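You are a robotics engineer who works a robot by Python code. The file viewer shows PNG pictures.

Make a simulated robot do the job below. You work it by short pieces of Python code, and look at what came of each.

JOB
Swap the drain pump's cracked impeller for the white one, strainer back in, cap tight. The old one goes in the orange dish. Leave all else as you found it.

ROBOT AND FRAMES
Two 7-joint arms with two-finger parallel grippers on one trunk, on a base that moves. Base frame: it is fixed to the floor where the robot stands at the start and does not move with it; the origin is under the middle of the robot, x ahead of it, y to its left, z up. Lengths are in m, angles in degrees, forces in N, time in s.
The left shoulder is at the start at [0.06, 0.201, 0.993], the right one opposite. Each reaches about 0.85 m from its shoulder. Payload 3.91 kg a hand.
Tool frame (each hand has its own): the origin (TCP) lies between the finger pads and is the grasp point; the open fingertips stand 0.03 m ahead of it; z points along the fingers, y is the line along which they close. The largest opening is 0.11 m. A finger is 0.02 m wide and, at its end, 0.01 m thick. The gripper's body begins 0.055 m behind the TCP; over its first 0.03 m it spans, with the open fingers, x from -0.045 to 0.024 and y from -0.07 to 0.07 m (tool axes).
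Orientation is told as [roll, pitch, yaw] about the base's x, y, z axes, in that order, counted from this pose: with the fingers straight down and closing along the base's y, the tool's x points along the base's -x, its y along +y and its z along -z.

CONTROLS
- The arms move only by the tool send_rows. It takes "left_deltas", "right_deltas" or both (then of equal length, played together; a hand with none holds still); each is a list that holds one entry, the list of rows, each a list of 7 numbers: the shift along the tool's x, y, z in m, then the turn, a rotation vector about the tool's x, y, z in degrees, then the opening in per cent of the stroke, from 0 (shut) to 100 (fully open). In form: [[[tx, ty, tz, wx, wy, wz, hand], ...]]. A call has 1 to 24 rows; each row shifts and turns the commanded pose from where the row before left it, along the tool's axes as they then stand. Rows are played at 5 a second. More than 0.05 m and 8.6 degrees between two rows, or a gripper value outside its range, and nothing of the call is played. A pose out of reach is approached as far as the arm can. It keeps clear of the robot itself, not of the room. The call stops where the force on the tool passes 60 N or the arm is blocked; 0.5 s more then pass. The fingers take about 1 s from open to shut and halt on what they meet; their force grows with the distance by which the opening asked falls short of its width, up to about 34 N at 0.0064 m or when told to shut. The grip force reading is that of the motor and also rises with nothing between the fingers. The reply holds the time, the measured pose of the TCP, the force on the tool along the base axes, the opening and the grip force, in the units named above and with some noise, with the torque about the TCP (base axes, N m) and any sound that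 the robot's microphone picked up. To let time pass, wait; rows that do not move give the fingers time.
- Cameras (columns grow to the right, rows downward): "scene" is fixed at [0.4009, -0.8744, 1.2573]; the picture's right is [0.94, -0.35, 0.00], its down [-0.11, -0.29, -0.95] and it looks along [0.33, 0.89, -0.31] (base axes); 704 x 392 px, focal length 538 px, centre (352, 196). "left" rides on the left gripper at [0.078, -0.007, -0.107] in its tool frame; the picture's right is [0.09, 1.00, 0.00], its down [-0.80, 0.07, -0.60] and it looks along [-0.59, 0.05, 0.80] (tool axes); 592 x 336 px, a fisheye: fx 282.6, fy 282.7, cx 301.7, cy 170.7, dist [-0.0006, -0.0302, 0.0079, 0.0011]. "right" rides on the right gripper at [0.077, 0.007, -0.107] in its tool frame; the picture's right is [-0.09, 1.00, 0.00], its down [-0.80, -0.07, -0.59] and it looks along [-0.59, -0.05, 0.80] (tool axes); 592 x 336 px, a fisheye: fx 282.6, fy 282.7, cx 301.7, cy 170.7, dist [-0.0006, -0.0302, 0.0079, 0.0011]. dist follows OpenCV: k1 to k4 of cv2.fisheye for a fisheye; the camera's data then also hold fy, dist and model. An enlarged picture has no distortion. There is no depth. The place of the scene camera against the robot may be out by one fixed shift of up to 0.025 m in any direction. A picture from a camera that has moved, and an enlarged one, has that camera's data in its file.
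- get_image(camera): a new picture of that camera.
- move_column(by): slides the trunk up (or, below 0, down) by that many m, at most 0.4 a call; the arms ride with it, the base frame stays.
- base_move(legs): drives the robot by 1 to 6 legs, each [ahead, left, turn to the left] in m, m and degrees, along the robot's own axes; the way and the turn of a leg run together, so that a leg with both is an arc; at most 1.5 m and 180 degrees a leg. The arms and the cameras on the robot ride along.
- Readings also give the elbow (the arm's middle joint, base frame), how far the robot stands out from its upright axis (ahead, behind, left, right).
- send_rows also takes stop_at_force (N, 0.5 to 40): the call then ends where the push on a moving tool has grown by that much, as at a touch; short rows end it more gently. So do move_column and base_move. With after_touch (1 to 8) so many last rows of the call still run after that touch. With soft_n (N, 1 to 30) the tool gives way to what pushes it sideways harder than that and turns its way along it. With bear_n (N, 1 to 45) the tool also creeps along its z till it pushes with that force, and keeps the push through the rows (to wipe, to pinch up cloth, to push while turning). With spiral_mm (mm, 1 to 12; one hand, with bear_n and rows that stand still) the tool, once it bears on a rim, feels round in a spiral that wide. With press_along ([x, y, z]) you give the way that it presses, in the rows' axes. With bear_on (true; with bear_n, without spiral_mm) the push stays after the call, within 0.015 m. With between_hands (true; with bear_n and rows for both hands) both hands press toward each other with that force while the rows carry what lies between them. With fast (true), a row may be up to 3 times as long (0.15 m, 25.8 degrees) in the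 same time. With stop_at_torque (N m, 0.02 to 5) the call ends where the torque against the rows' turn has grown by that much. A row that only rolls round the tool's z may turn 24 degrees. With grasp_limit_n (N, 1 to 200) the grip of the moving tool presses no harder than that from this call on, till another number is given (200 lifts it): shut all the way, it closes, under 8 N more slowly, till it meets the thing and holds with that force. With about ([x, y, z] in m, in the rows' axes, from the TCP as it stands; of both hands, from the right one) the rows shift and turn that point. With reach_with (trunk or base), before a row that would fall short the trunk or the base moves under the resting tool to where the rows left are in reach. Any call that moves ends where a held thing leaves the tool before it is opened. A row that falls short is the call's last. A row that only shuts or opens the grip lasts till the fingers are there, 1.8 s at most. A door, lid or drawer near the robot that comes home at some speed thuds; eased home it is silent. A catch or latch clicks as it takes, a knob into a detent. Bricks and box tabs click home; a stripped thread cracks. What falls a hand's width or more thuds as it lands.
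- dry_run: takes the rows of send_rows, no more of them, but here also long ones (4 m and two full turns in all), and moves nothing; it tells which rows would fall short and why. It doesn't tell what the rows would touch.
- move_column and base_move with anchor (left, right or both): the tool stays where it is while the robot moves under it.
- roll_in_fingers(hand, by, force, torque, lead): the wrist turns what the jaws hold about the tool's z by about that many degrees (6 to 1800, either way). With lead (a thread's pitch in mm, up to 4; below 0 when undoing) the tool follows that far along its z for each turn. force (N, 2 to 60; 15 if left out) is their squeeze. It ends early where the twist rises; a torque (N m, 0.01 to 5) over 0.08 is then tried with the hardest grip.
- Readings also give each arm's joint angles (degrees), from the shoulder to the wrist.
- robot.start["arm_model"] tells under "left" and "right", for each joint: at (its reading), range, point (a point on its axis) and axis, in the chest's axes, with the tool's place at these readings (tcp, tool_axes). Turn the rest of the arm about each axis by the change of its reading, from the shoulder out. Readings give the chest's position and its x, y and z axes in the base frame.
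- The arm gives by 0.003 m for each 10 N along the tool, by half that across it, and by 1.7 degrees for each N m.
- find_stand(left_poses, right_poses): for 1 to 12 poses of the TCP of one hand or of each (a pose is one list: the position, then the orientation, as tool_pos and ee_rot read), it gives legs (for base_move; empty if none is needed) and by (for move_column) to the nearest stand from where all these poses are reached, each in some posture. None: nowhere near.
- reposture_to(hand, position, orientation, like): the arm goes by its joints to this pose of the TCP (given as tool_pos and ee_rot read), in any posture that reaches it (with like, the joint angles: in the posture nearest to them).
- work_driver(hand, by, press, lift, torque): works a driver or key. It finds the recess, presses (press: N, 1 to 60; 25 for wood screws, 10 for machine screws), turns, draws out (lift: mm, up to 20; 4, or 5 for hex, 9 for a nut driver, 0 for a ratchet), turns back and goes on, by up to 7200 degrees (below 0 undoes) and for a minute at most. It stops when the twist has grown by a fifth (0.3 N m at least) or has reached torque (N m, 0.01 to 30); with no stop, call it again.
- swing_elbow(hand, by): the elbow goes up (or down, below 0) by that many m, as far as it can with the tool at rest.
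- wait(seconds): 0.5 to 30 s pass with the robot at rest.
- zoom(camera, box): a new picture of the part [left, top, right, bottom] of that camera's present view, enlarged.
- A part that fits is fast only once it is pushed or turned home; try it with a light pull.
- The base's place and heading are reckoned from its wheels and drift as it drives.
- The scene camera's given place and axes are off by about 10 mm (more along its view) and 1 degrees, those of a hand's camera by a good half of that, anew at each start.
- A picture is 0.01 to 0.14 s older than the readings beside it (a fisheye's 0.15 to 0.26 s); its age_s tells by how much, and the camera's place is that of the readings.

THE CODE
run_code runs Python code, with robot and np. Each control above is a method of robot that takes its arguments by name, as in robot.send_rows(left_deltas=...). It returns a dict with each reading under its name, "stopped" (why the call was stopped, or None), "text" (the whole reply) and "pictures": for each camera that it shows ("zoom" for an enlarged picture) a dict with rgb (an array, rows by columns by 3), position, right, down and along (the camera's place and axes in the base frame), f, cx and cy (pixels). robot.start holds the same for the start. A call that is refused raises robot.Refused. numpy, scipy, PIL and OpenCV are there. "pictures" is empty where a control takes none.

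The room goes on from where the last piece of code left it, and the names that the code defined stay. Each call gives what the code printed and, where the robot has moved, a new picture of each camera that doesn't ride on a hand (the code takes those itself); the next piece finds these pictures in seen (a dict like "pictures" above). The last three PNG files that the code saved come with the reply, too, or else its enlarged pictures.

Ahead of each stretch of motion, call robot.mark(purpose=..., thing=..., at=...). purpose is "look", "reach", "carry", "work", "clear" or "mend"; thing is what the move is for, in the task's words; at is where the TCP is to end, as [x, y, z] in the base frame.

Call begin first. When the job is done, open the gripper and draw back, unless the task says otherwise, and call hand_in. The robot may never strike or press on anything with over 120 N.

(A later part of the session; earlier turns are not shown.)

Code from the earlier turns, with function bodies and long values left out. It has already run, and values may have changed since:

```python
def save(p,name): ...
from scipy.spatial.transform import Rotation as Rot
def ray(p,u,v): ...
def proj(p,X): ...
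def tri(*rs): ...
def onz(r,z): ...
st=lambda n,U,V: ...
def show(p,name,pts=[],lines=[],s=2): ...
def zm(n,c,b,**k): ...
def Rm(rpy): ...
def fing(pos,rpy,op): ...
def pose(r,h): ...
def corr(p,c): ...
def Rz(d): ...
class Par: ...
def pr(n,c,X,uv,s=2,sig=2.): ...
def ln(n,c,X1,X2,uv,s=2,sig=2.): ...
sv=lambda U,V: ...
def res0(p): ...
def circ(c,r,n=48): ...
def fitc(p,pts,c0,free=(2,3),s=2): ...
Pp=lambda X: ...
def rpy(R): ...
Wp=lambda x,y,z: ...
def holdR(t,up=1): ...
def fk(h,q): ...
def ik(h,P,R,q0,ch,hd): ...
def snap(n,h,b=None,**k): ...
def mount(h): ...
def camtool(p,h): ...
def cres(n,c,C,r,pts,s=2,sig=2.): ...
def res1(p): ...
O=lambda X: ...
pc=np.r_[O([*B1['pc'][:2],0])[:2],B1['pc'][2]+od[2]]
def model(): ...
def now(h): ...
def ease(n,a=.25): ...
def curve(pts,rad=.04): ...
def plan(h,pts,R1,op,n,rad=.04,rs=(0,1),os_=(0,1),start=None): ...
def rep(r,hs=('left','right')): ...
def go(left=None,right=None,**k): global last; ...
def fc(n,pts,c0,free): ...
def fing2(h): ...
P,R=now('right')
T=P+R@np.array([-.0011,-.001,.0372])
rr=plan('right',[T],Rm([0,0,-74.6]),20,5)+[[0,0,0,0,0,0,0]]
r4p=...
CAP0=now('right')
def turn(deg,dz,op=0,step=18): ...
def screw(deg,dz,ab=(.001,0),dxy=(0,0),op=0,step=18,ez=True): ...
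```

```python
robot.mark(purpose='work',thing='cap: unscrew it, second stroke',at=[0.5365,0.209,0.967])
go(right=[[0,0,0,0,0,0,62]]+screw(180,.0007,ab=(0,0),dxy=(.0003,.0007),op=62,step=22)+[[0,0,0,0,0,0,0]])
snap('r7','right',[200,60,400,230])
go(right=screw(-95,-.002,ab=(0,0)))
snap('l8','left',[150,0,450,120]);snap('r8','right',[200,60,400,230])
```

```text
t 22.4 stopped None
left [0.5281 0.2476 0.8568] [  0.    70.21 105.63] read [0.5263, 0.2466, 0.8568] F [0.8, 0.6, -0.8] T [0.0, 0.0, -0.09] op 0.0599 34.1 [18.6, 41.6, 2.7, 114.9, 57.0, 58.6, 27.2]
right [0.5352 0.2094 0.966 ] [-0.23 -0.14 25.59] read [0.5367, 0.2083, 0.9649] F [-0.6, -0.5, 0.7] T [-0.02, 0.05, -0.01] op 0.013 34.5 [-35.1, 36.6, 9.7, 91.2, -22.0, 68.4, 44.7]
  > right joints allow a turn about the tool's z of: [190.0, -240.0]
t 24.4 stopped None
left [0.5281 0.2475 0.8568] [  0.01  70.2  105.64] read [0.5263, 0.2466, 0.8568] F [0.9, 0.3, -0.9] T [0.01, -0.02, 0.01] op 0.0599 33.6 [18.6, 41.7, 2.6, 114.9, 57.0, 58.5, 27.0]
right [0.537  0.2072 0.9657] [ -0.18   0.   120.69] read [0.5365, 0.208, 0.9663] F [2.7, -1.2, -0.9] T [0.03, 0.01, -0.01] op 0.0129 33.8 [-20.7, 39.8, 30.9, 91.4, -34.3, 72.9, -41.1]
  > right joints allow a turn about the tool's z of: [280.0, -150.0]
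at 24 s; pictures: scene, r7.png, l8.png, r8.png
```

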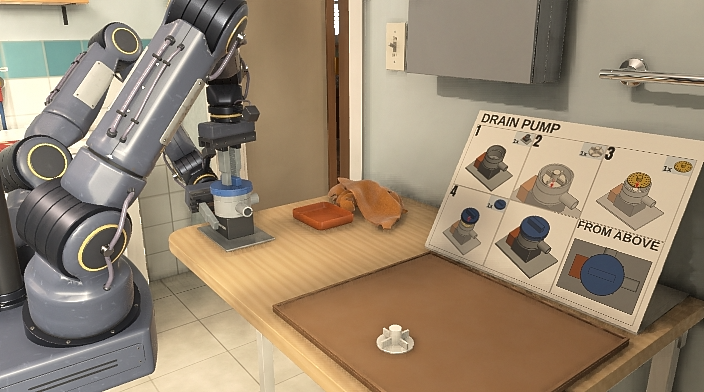

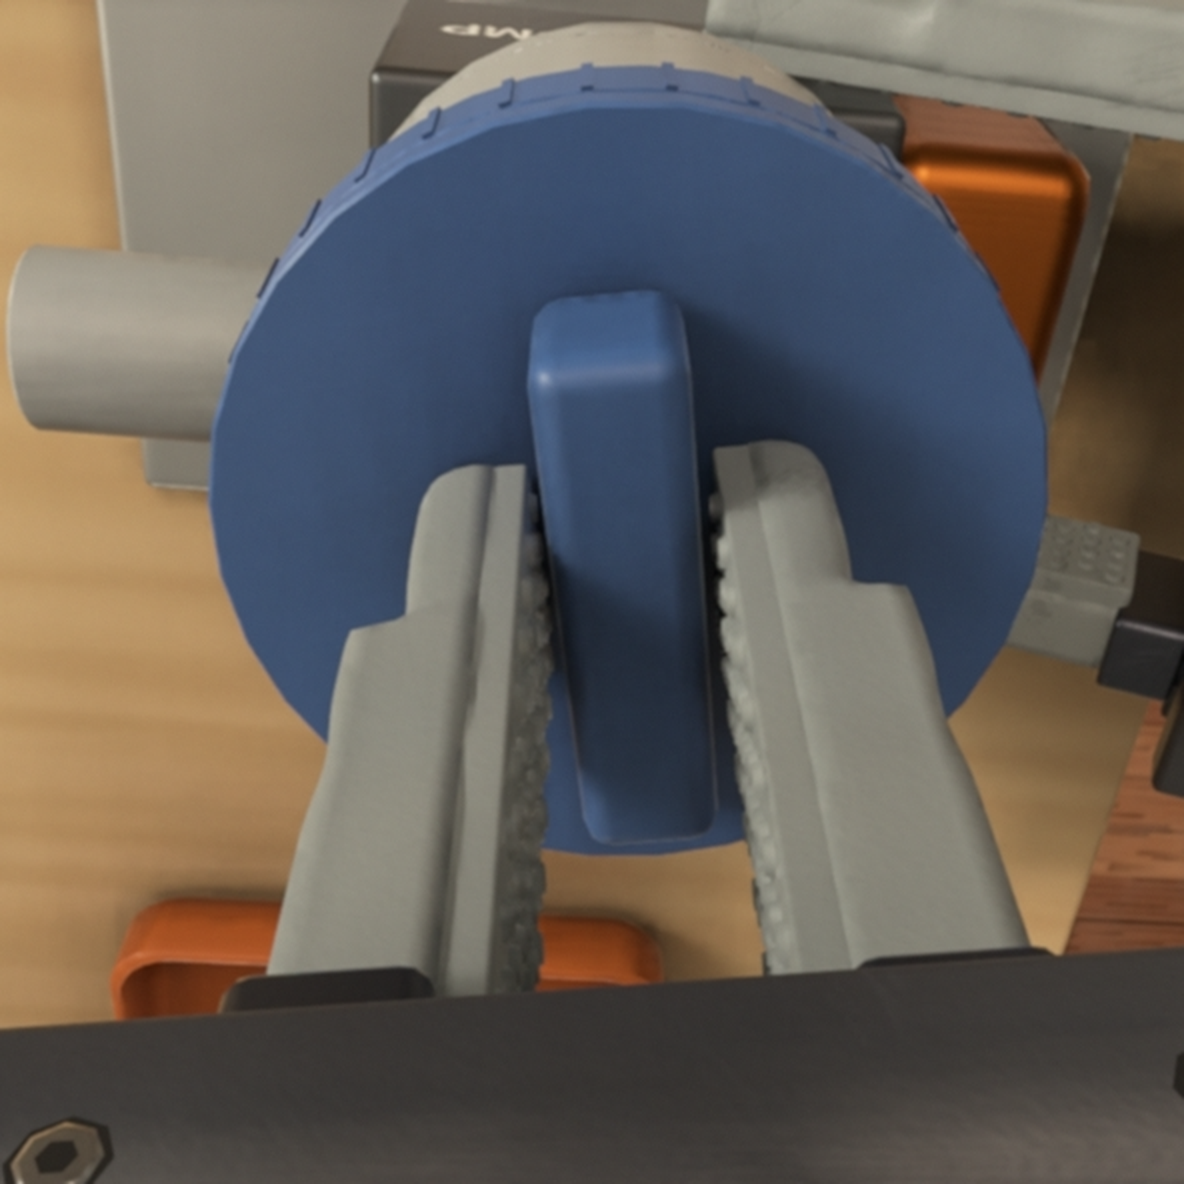

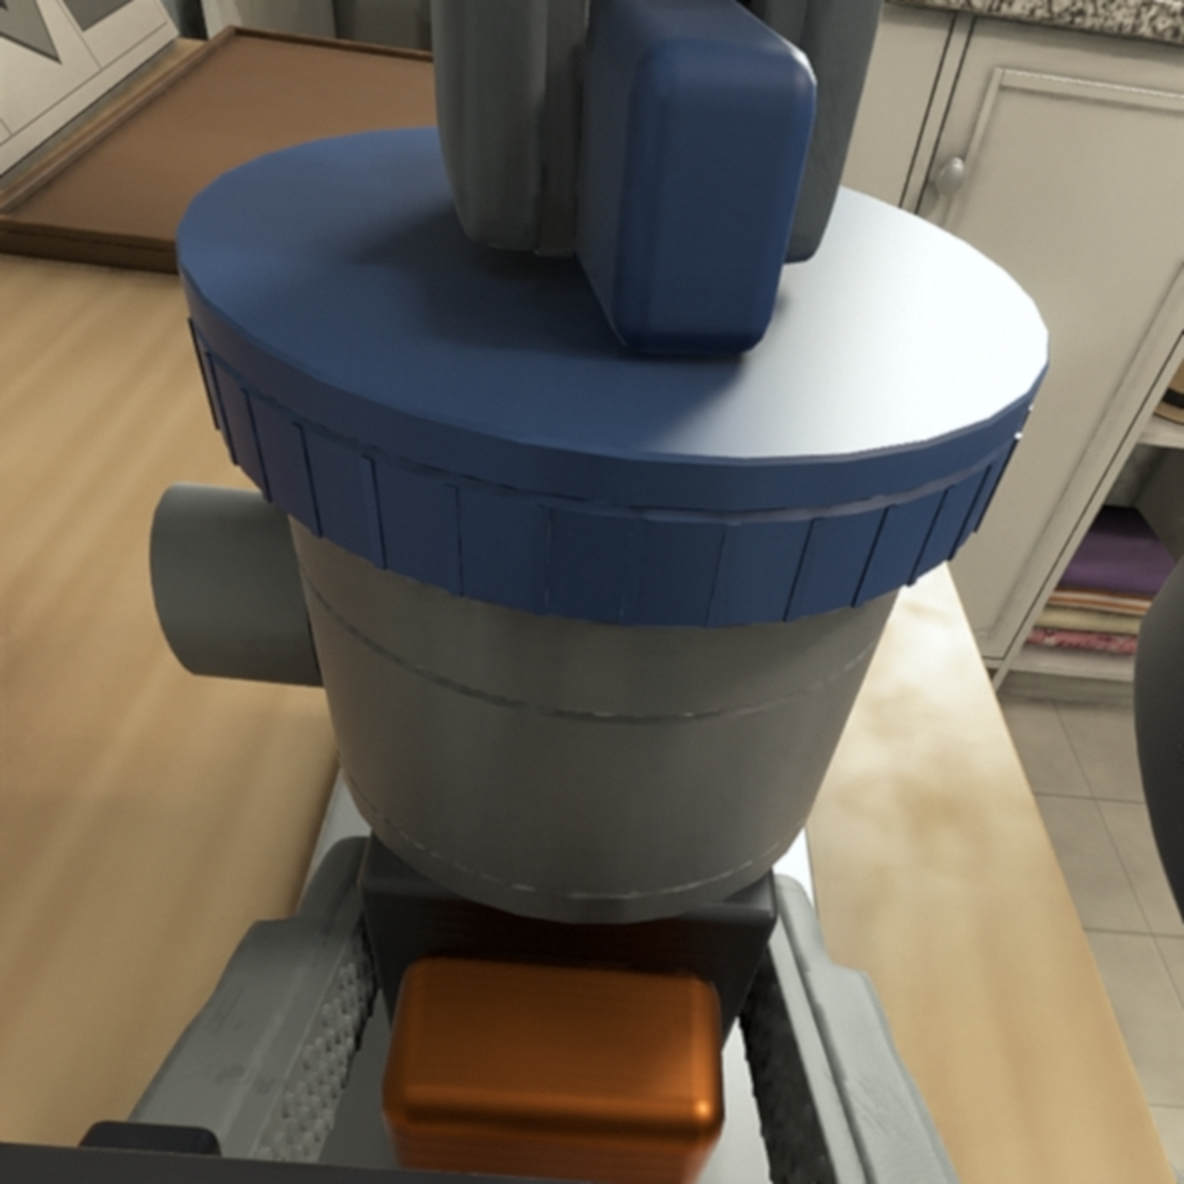

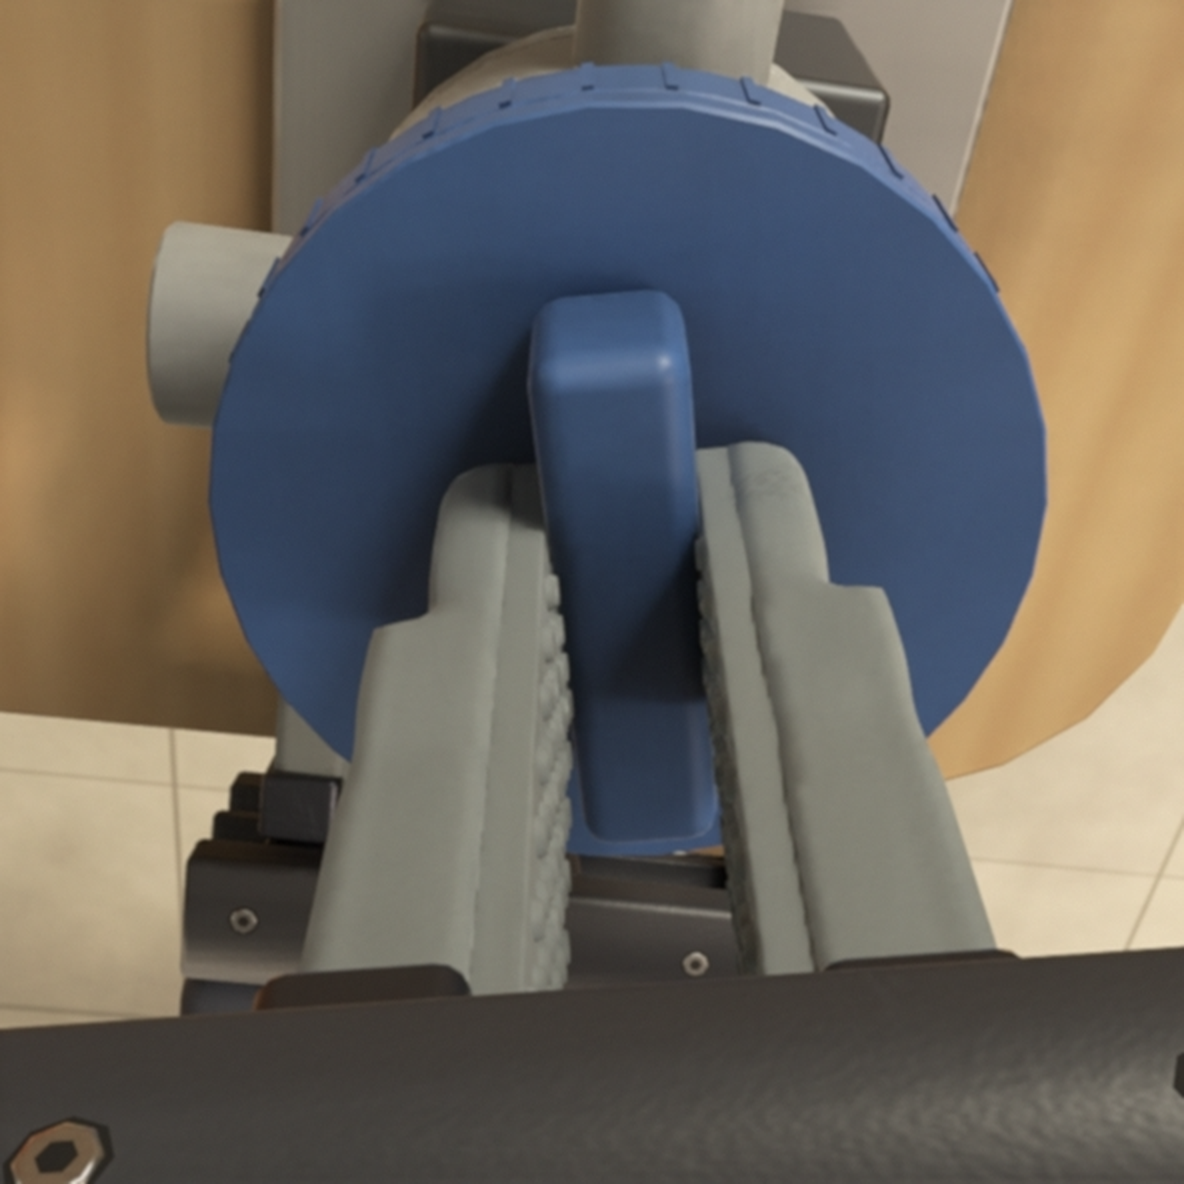

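```python
go(right=screw(-90,-.002,ab=(-.0005,0),dxy=(.0003,-.0001)))
snap('l9','left',[150,0,450,120])
```

```text
t 26.1 stopped None
left [0.528  0.2475 0.8568] [  0.02  70.18 105.64] read [0.5262, 0.2466, 0.8568] F [-0.5, 0.7, 0.4] T [-0.05, -0.08, 0.04] op 0.0599 34.5 [18.6, 41.6, 2.6, 114.9, 57.0, 58.5, 27.0]
right [0.5372 0.21   0.9675] [  -0.02    0.01 -149.68] read [0.5383, 0.2083, 0.9684] F [1.4, -0.4, -3.5] T [0.06, -0.04, -0.05] op 0.0129 34.0 [-10.1, 46.1, 49.0, 91.0, -45.5, 80.0, -122.7]
  > right joints allow a turn about the tool's z of: [360.0, -60.0]
at 26 s; pictures: scene, l9.png
```

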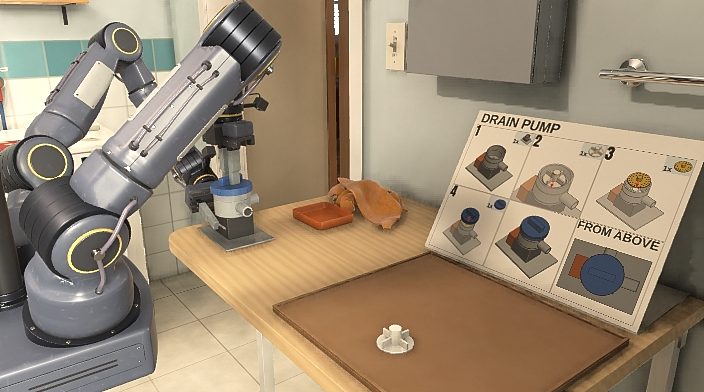

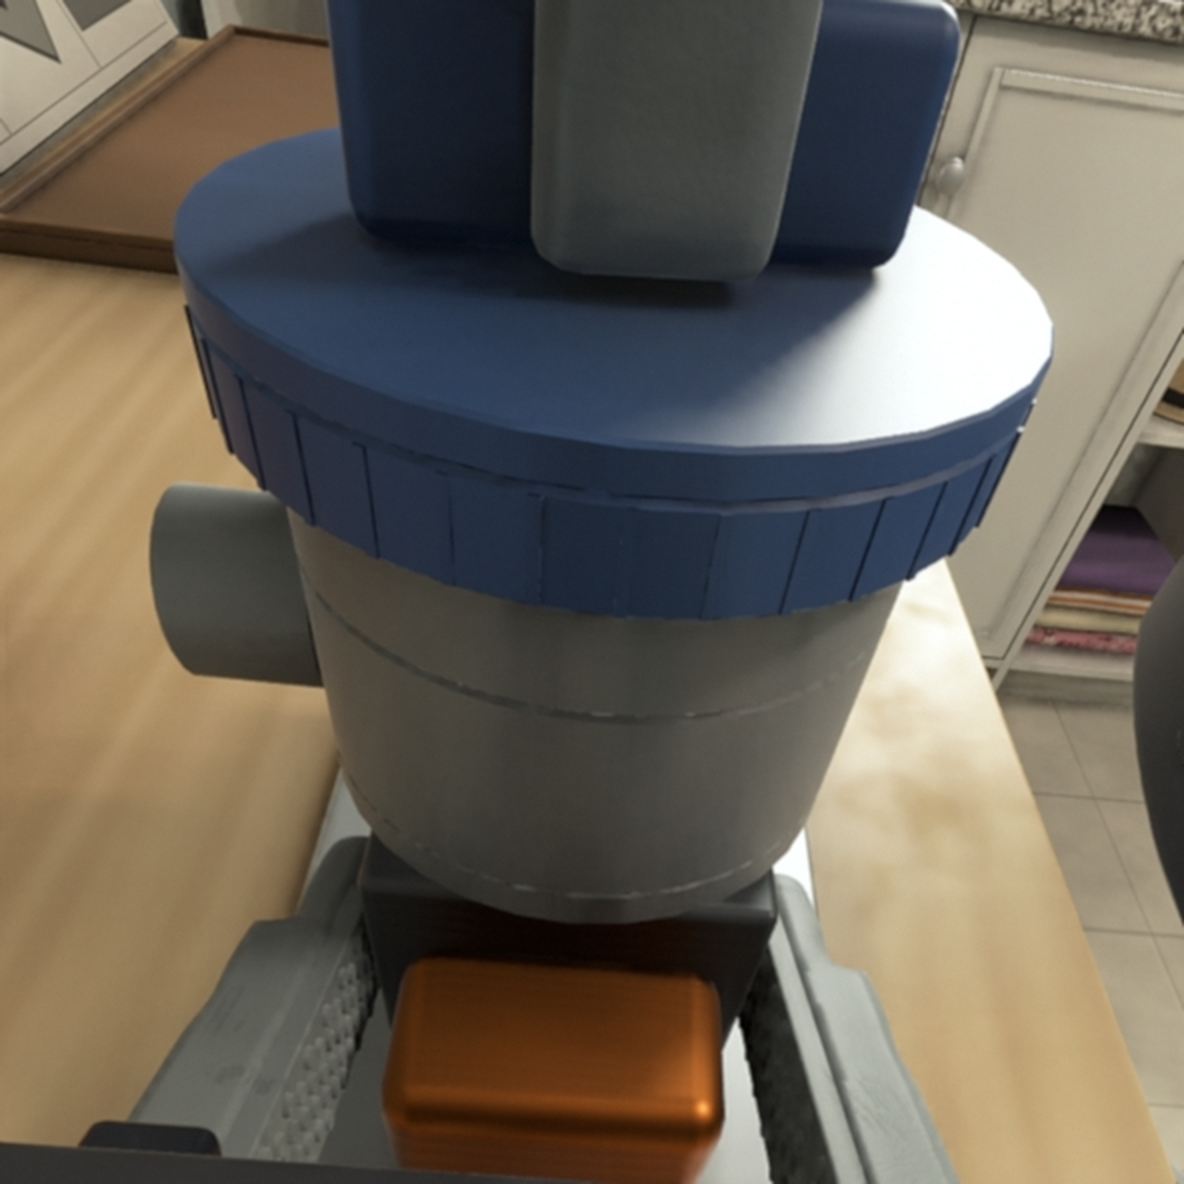

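```python
robot.mark(purpose='work',thing='cap: unscrew it, third stroke',at=[0.537,0.2085,0.970])
go(right=[[0,0,0,0,0,0,62]]+screw(180,.0018,ab=(0,0),dxy=(0,0),op=62,step=22)+[[0,0,0,0,0,0,0]])
go(right=screw(-100,-.0028,ab=(0,0)))
snap('l10','left',[150,0,450,120]);snap('r10','right',[200,60,400,230])
```

```text
t 31.0 stopped None
left [0.528  0.2475 0.8568] [  0.03  70.18 105.64] read [0.5262, 0.2466, 0.8568] F [0.7, 0.1, -0.7] T [-0.01, 0.0, 0.0] op 0.0599 33.9 [18.6, 41.8, 2.6, 114.8, 57.0, 58.5, 27.0]
right [0.536  0.2086 0.968 ] [-0.14 -0.31 30.32] read [0.5367, 0.209, 0.9665] F [0.6, -1.1, 0.6] T [0.02, -0.03, -0.03] op 0.0129 34.2 [-34.3, 36.6, 10.8, 91.3, -22.8, 68.3, 40.4]
  > right joints allow a turn about the tool's z of: [190.0, -240.0]
t 33.0 stopped None
left [0.5281 0.2475 0.8568] [  0.02  70.17 105.66] read [0.5262, 0.2466, 0.8568] F [0.6, -0.1, -0.4] T [-0.06, -0.03, -0.04] op 0.0599 34.3 [18.6, 41.7, 2.6, 114.9, 57.0, 58.5, 27.0]
right [0.537  0.2103 0.9685] [ -0.07  -0.25 130.5 ] read [0.536, 0.2092, 0.9689] F [-1.3, -1.3, -3.8] T [0.09, 0.25, -0.02] op 0.0129 33.7 [-20.3, 39.9, 31.7, 91.1, -34.4, 73.3, -50.8]
  > right joints allow a turn about the tool's z of: [290.0, -140.0]
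at 33 s; pictures: scene, l10.png, r10.png
```

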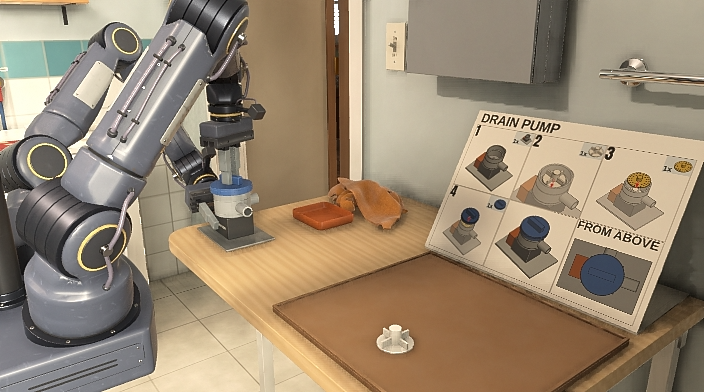

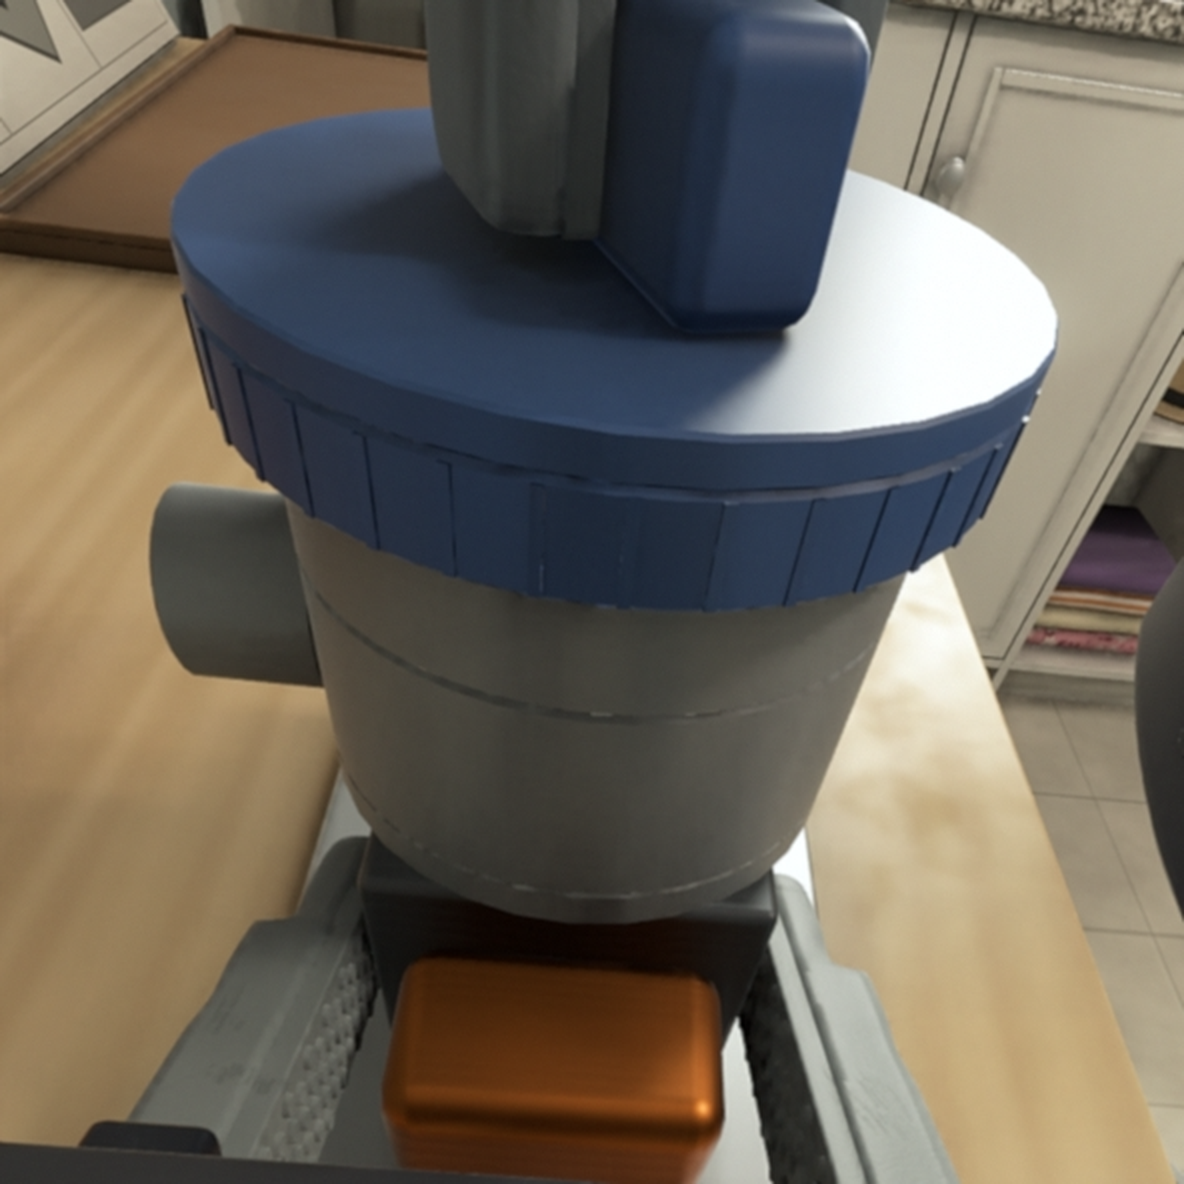

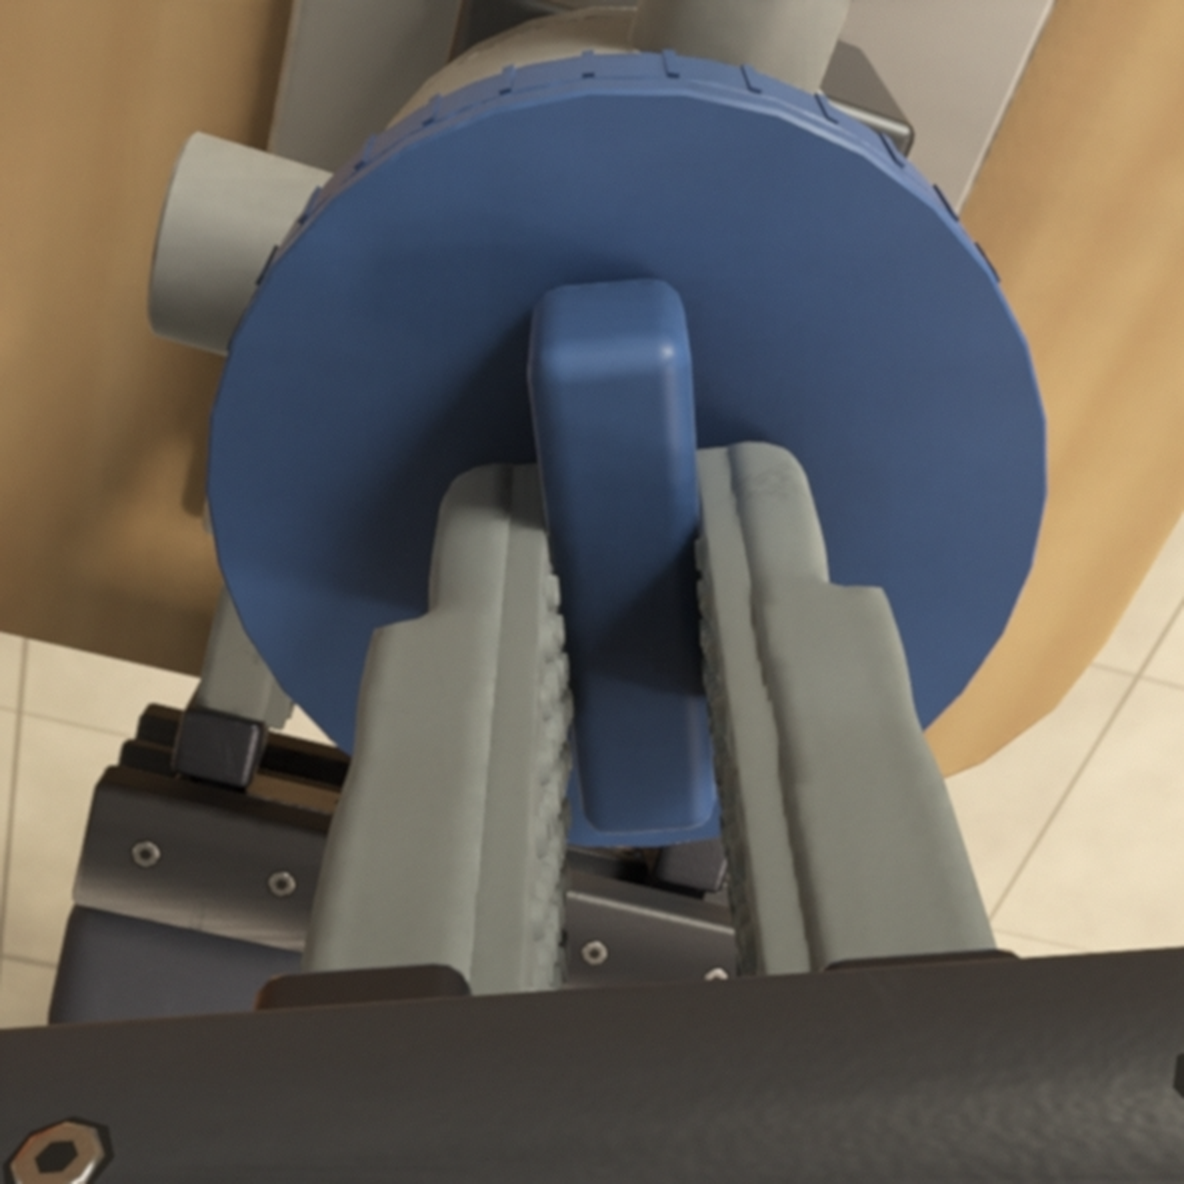

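```python
go(right=screw(-85,-.0011,ab=(0,0)))
snap('l11','left',[150,0,450,120])
```

```text
t 34.7 stopped None
left [0.5271 0.2472 0.8567] [  0.19  70.08 105.91] read [0.5262, 0.2466, 0.8568] F [0.1, 0.4, -0.2] T [0.01, -0.02, -0.03] op 0.0599 34.0 [18.6, 41.6, 2.6, 115.0, 57.0, 58.4, 27.1]
right [0.5369 0.2093 0.9685] [   0.01   -0.18 -144.48] read [0.5373, 0.209, 0.9702] F [-2.1, 0.9, -6.8] T [-0.14, 0.35, -0.03] op 0.0129 33.5 [-10.0, 46.1, 49.3, 90.8, -45.4, 80.4, -127.8]
  > right joints allow a turn about the tool's z of: [360.0, -50.0]
at 35 s; pictures: scene, l11.png
```

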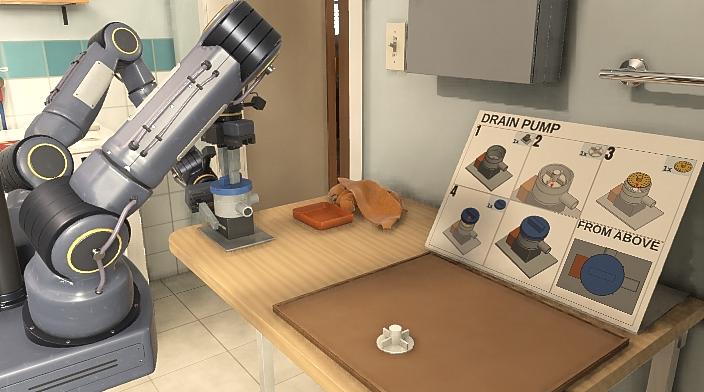

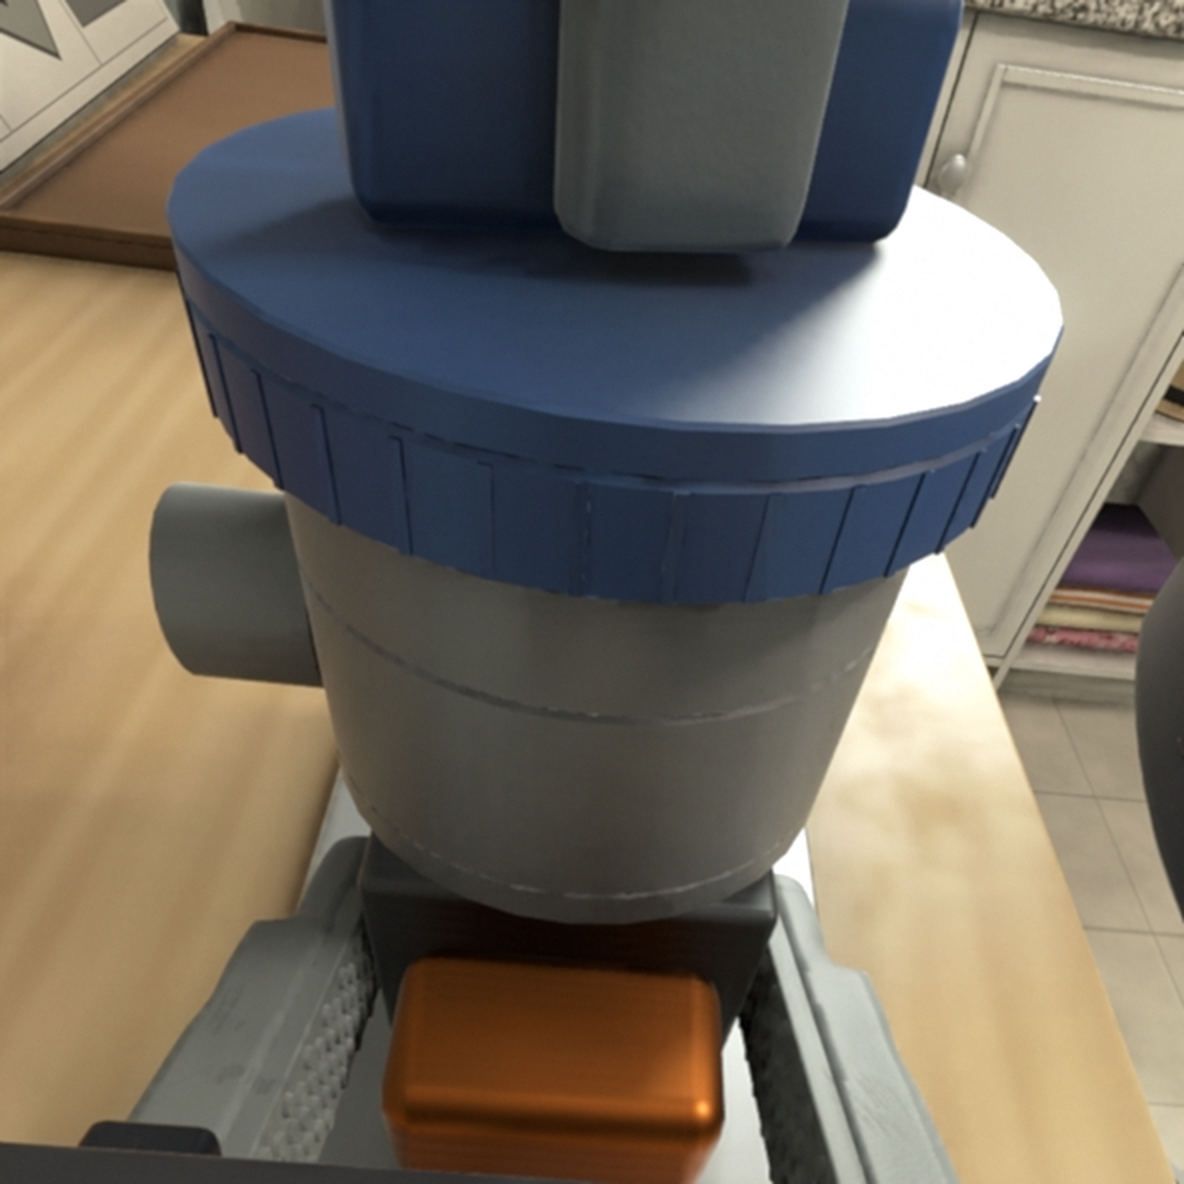

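```python
robot.mark(purpose='work',thing='cap: unscrew it, fourth stroke',at=[0.537,0.209,0.972])
go(right=[[0,0,0,0,0,0,62]]+screw(180,.0025,ab=(0,0),dxy=(-.0002,0),op=62,step=22)+[[0,0,0,0,0,0,0]])
go(right=screw(-100,-.0028,ab=(0,0)))
snap('l12','left',[150,0,450,120]);snap('r12','right',[200,60,400,230])
```

```text
t 40.0 stopped None
left [0.5271 0.2473 0.8567] [  0.17  70.09 105.9 ] read [0.5262, 0.2466, 0.8568] F [0.1, 0.0, 0.0] T [-0.01, -0.05, 0.08] op 0.0599 33.9 [18.5, 41.6, 2.6, 114.9, 57.0, 58.4, 27.1]
right [0.5365 0.2091 0.9698] [-0.16 -0.27 35.42] read [0.5374, 0.2092, 0.9705] F [1.5, 0.4, -0.7] T [0.03, -0.02, -0.04] op 0.0129 33.7 [-34.2, 36.5, 11.1, 91.0, -22.8, 68.9, 35.4]
  > right joints allow a turn about the tool's z of: [200.0, -230.0]
t 42.0 stopped None
left [0.527  0.2472 0.8568] [  0.19  70.06 105.9 ] read [0.5261, 0.2467, 0.8568] F [0.4, 1.2, -0.1] T [-0.01, -0.03, 0.03] op 0.0599 33.6 [18.5, 41.6, 2.6, 114.9, 57.0, 58.4, 27.2]
right [0.5361 0.2095 0.9724] [ -0.11   0.07 135.77] read [0.5365, 0.2098, 0.9722] F [0.2, 0.1, 0.0] T [0.0, 0.01, 0.03] op 0.0129 33.9 [-20.5, 39.9, 31.9, 90.5, -34.5, 74.3, -55.9]
  > right joints allow a turn about the tool's z of: [300.0, -130.0]
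at 42 s; pictures: scene, l12.png, r12.png
```

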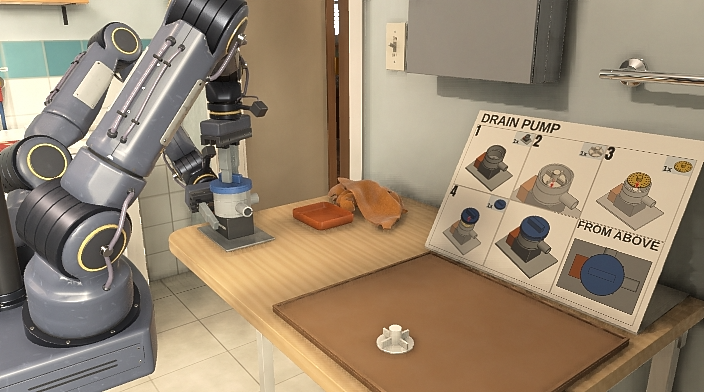

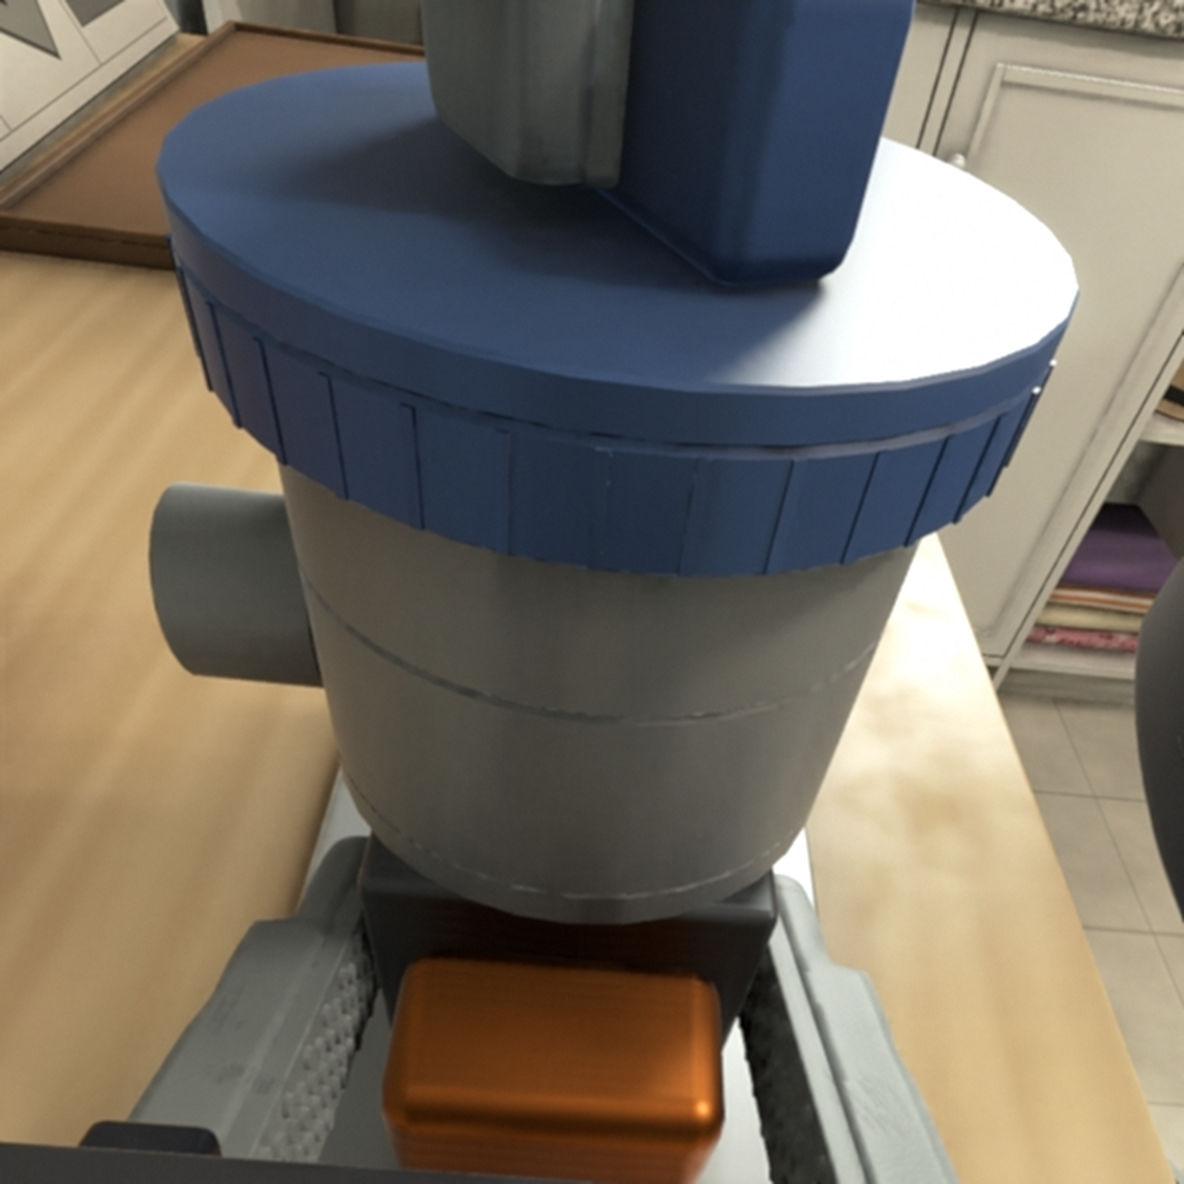

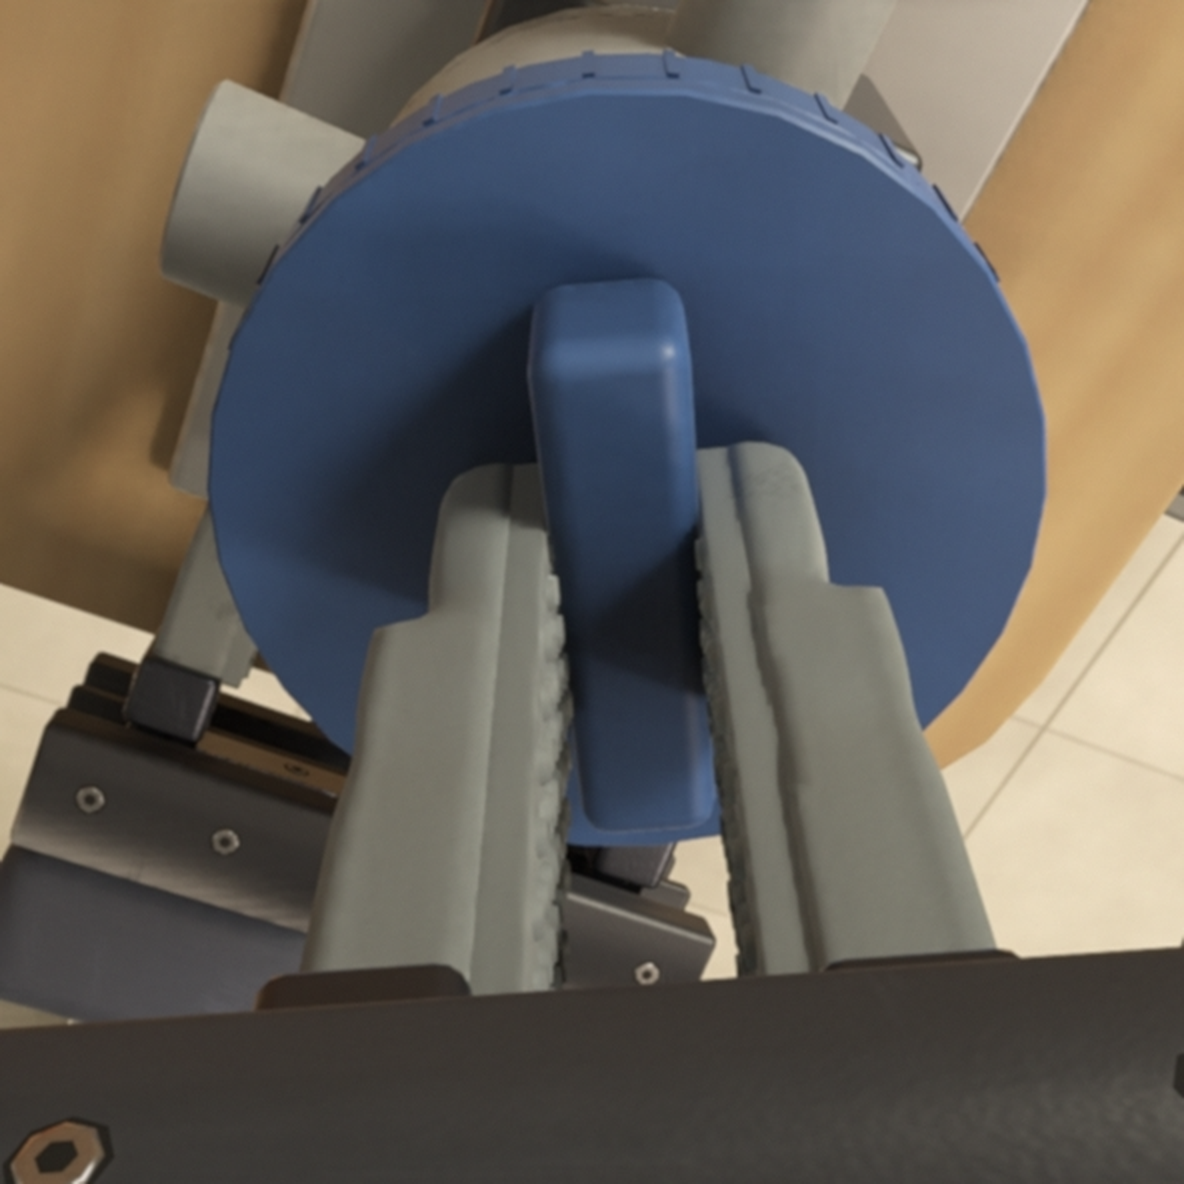

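```python
AX=np.array([.5366,.2092])
CAPP=Wp(-.01,-.265,.878)
robot.mark(purpose='carry',thing='cap, to the table',at=[float(CAPP[0]),float(CAPP[1]),.866])
P,R=now('right')
rr=[[0,0,-.004,0,0,0,0],[0,0,-.008,0,0,0,0]]+plan('right',[P+[0,0,.04],Wp(-.005,-.11,1.005),CAPP+[0,0,.06],CAPP],Rm([0,0,75]),0,15,rad=.04,rs=(.08,.9),start=(P+R@[0,0,-.012],R))
go(right=rr)
snap('l13','left',[150,0,450,120]);snap('s13','scene',[200,175,265,235]);snap('s13b','scene',[240,230,340,310])
```

```text
t 45.7 stopped None
left [0.527  0.2473 0.8567] [  0.2   70.09 105.88] read [0.5261, 0.2467, 0.8568] F [-0.3, 0.7, 0.1] T [0.0, -0.06, 0.01] op 0.0599 33.9 [18.6, 41.6, 2.6, 114.8, 56.9, 58.5, 27.2]
right [ 0.5987 -0.0491  0.8778] [-0.2   0.08 74.52] read [0.5999, -0.0502, 0.8776] F [0.4, 0.0, -0.2] T [-0.02, 0.03, -0.02] op 0.0129 34.9 [8.3, 20.1, 13.8, 117.6, -33.5, 49.6, -30.6]
  > right joints allow a turn about the tool's z of: [290.0, -170.0]
at 46 s; pictures: scene, l13.png, s13.png, s13b.png
```

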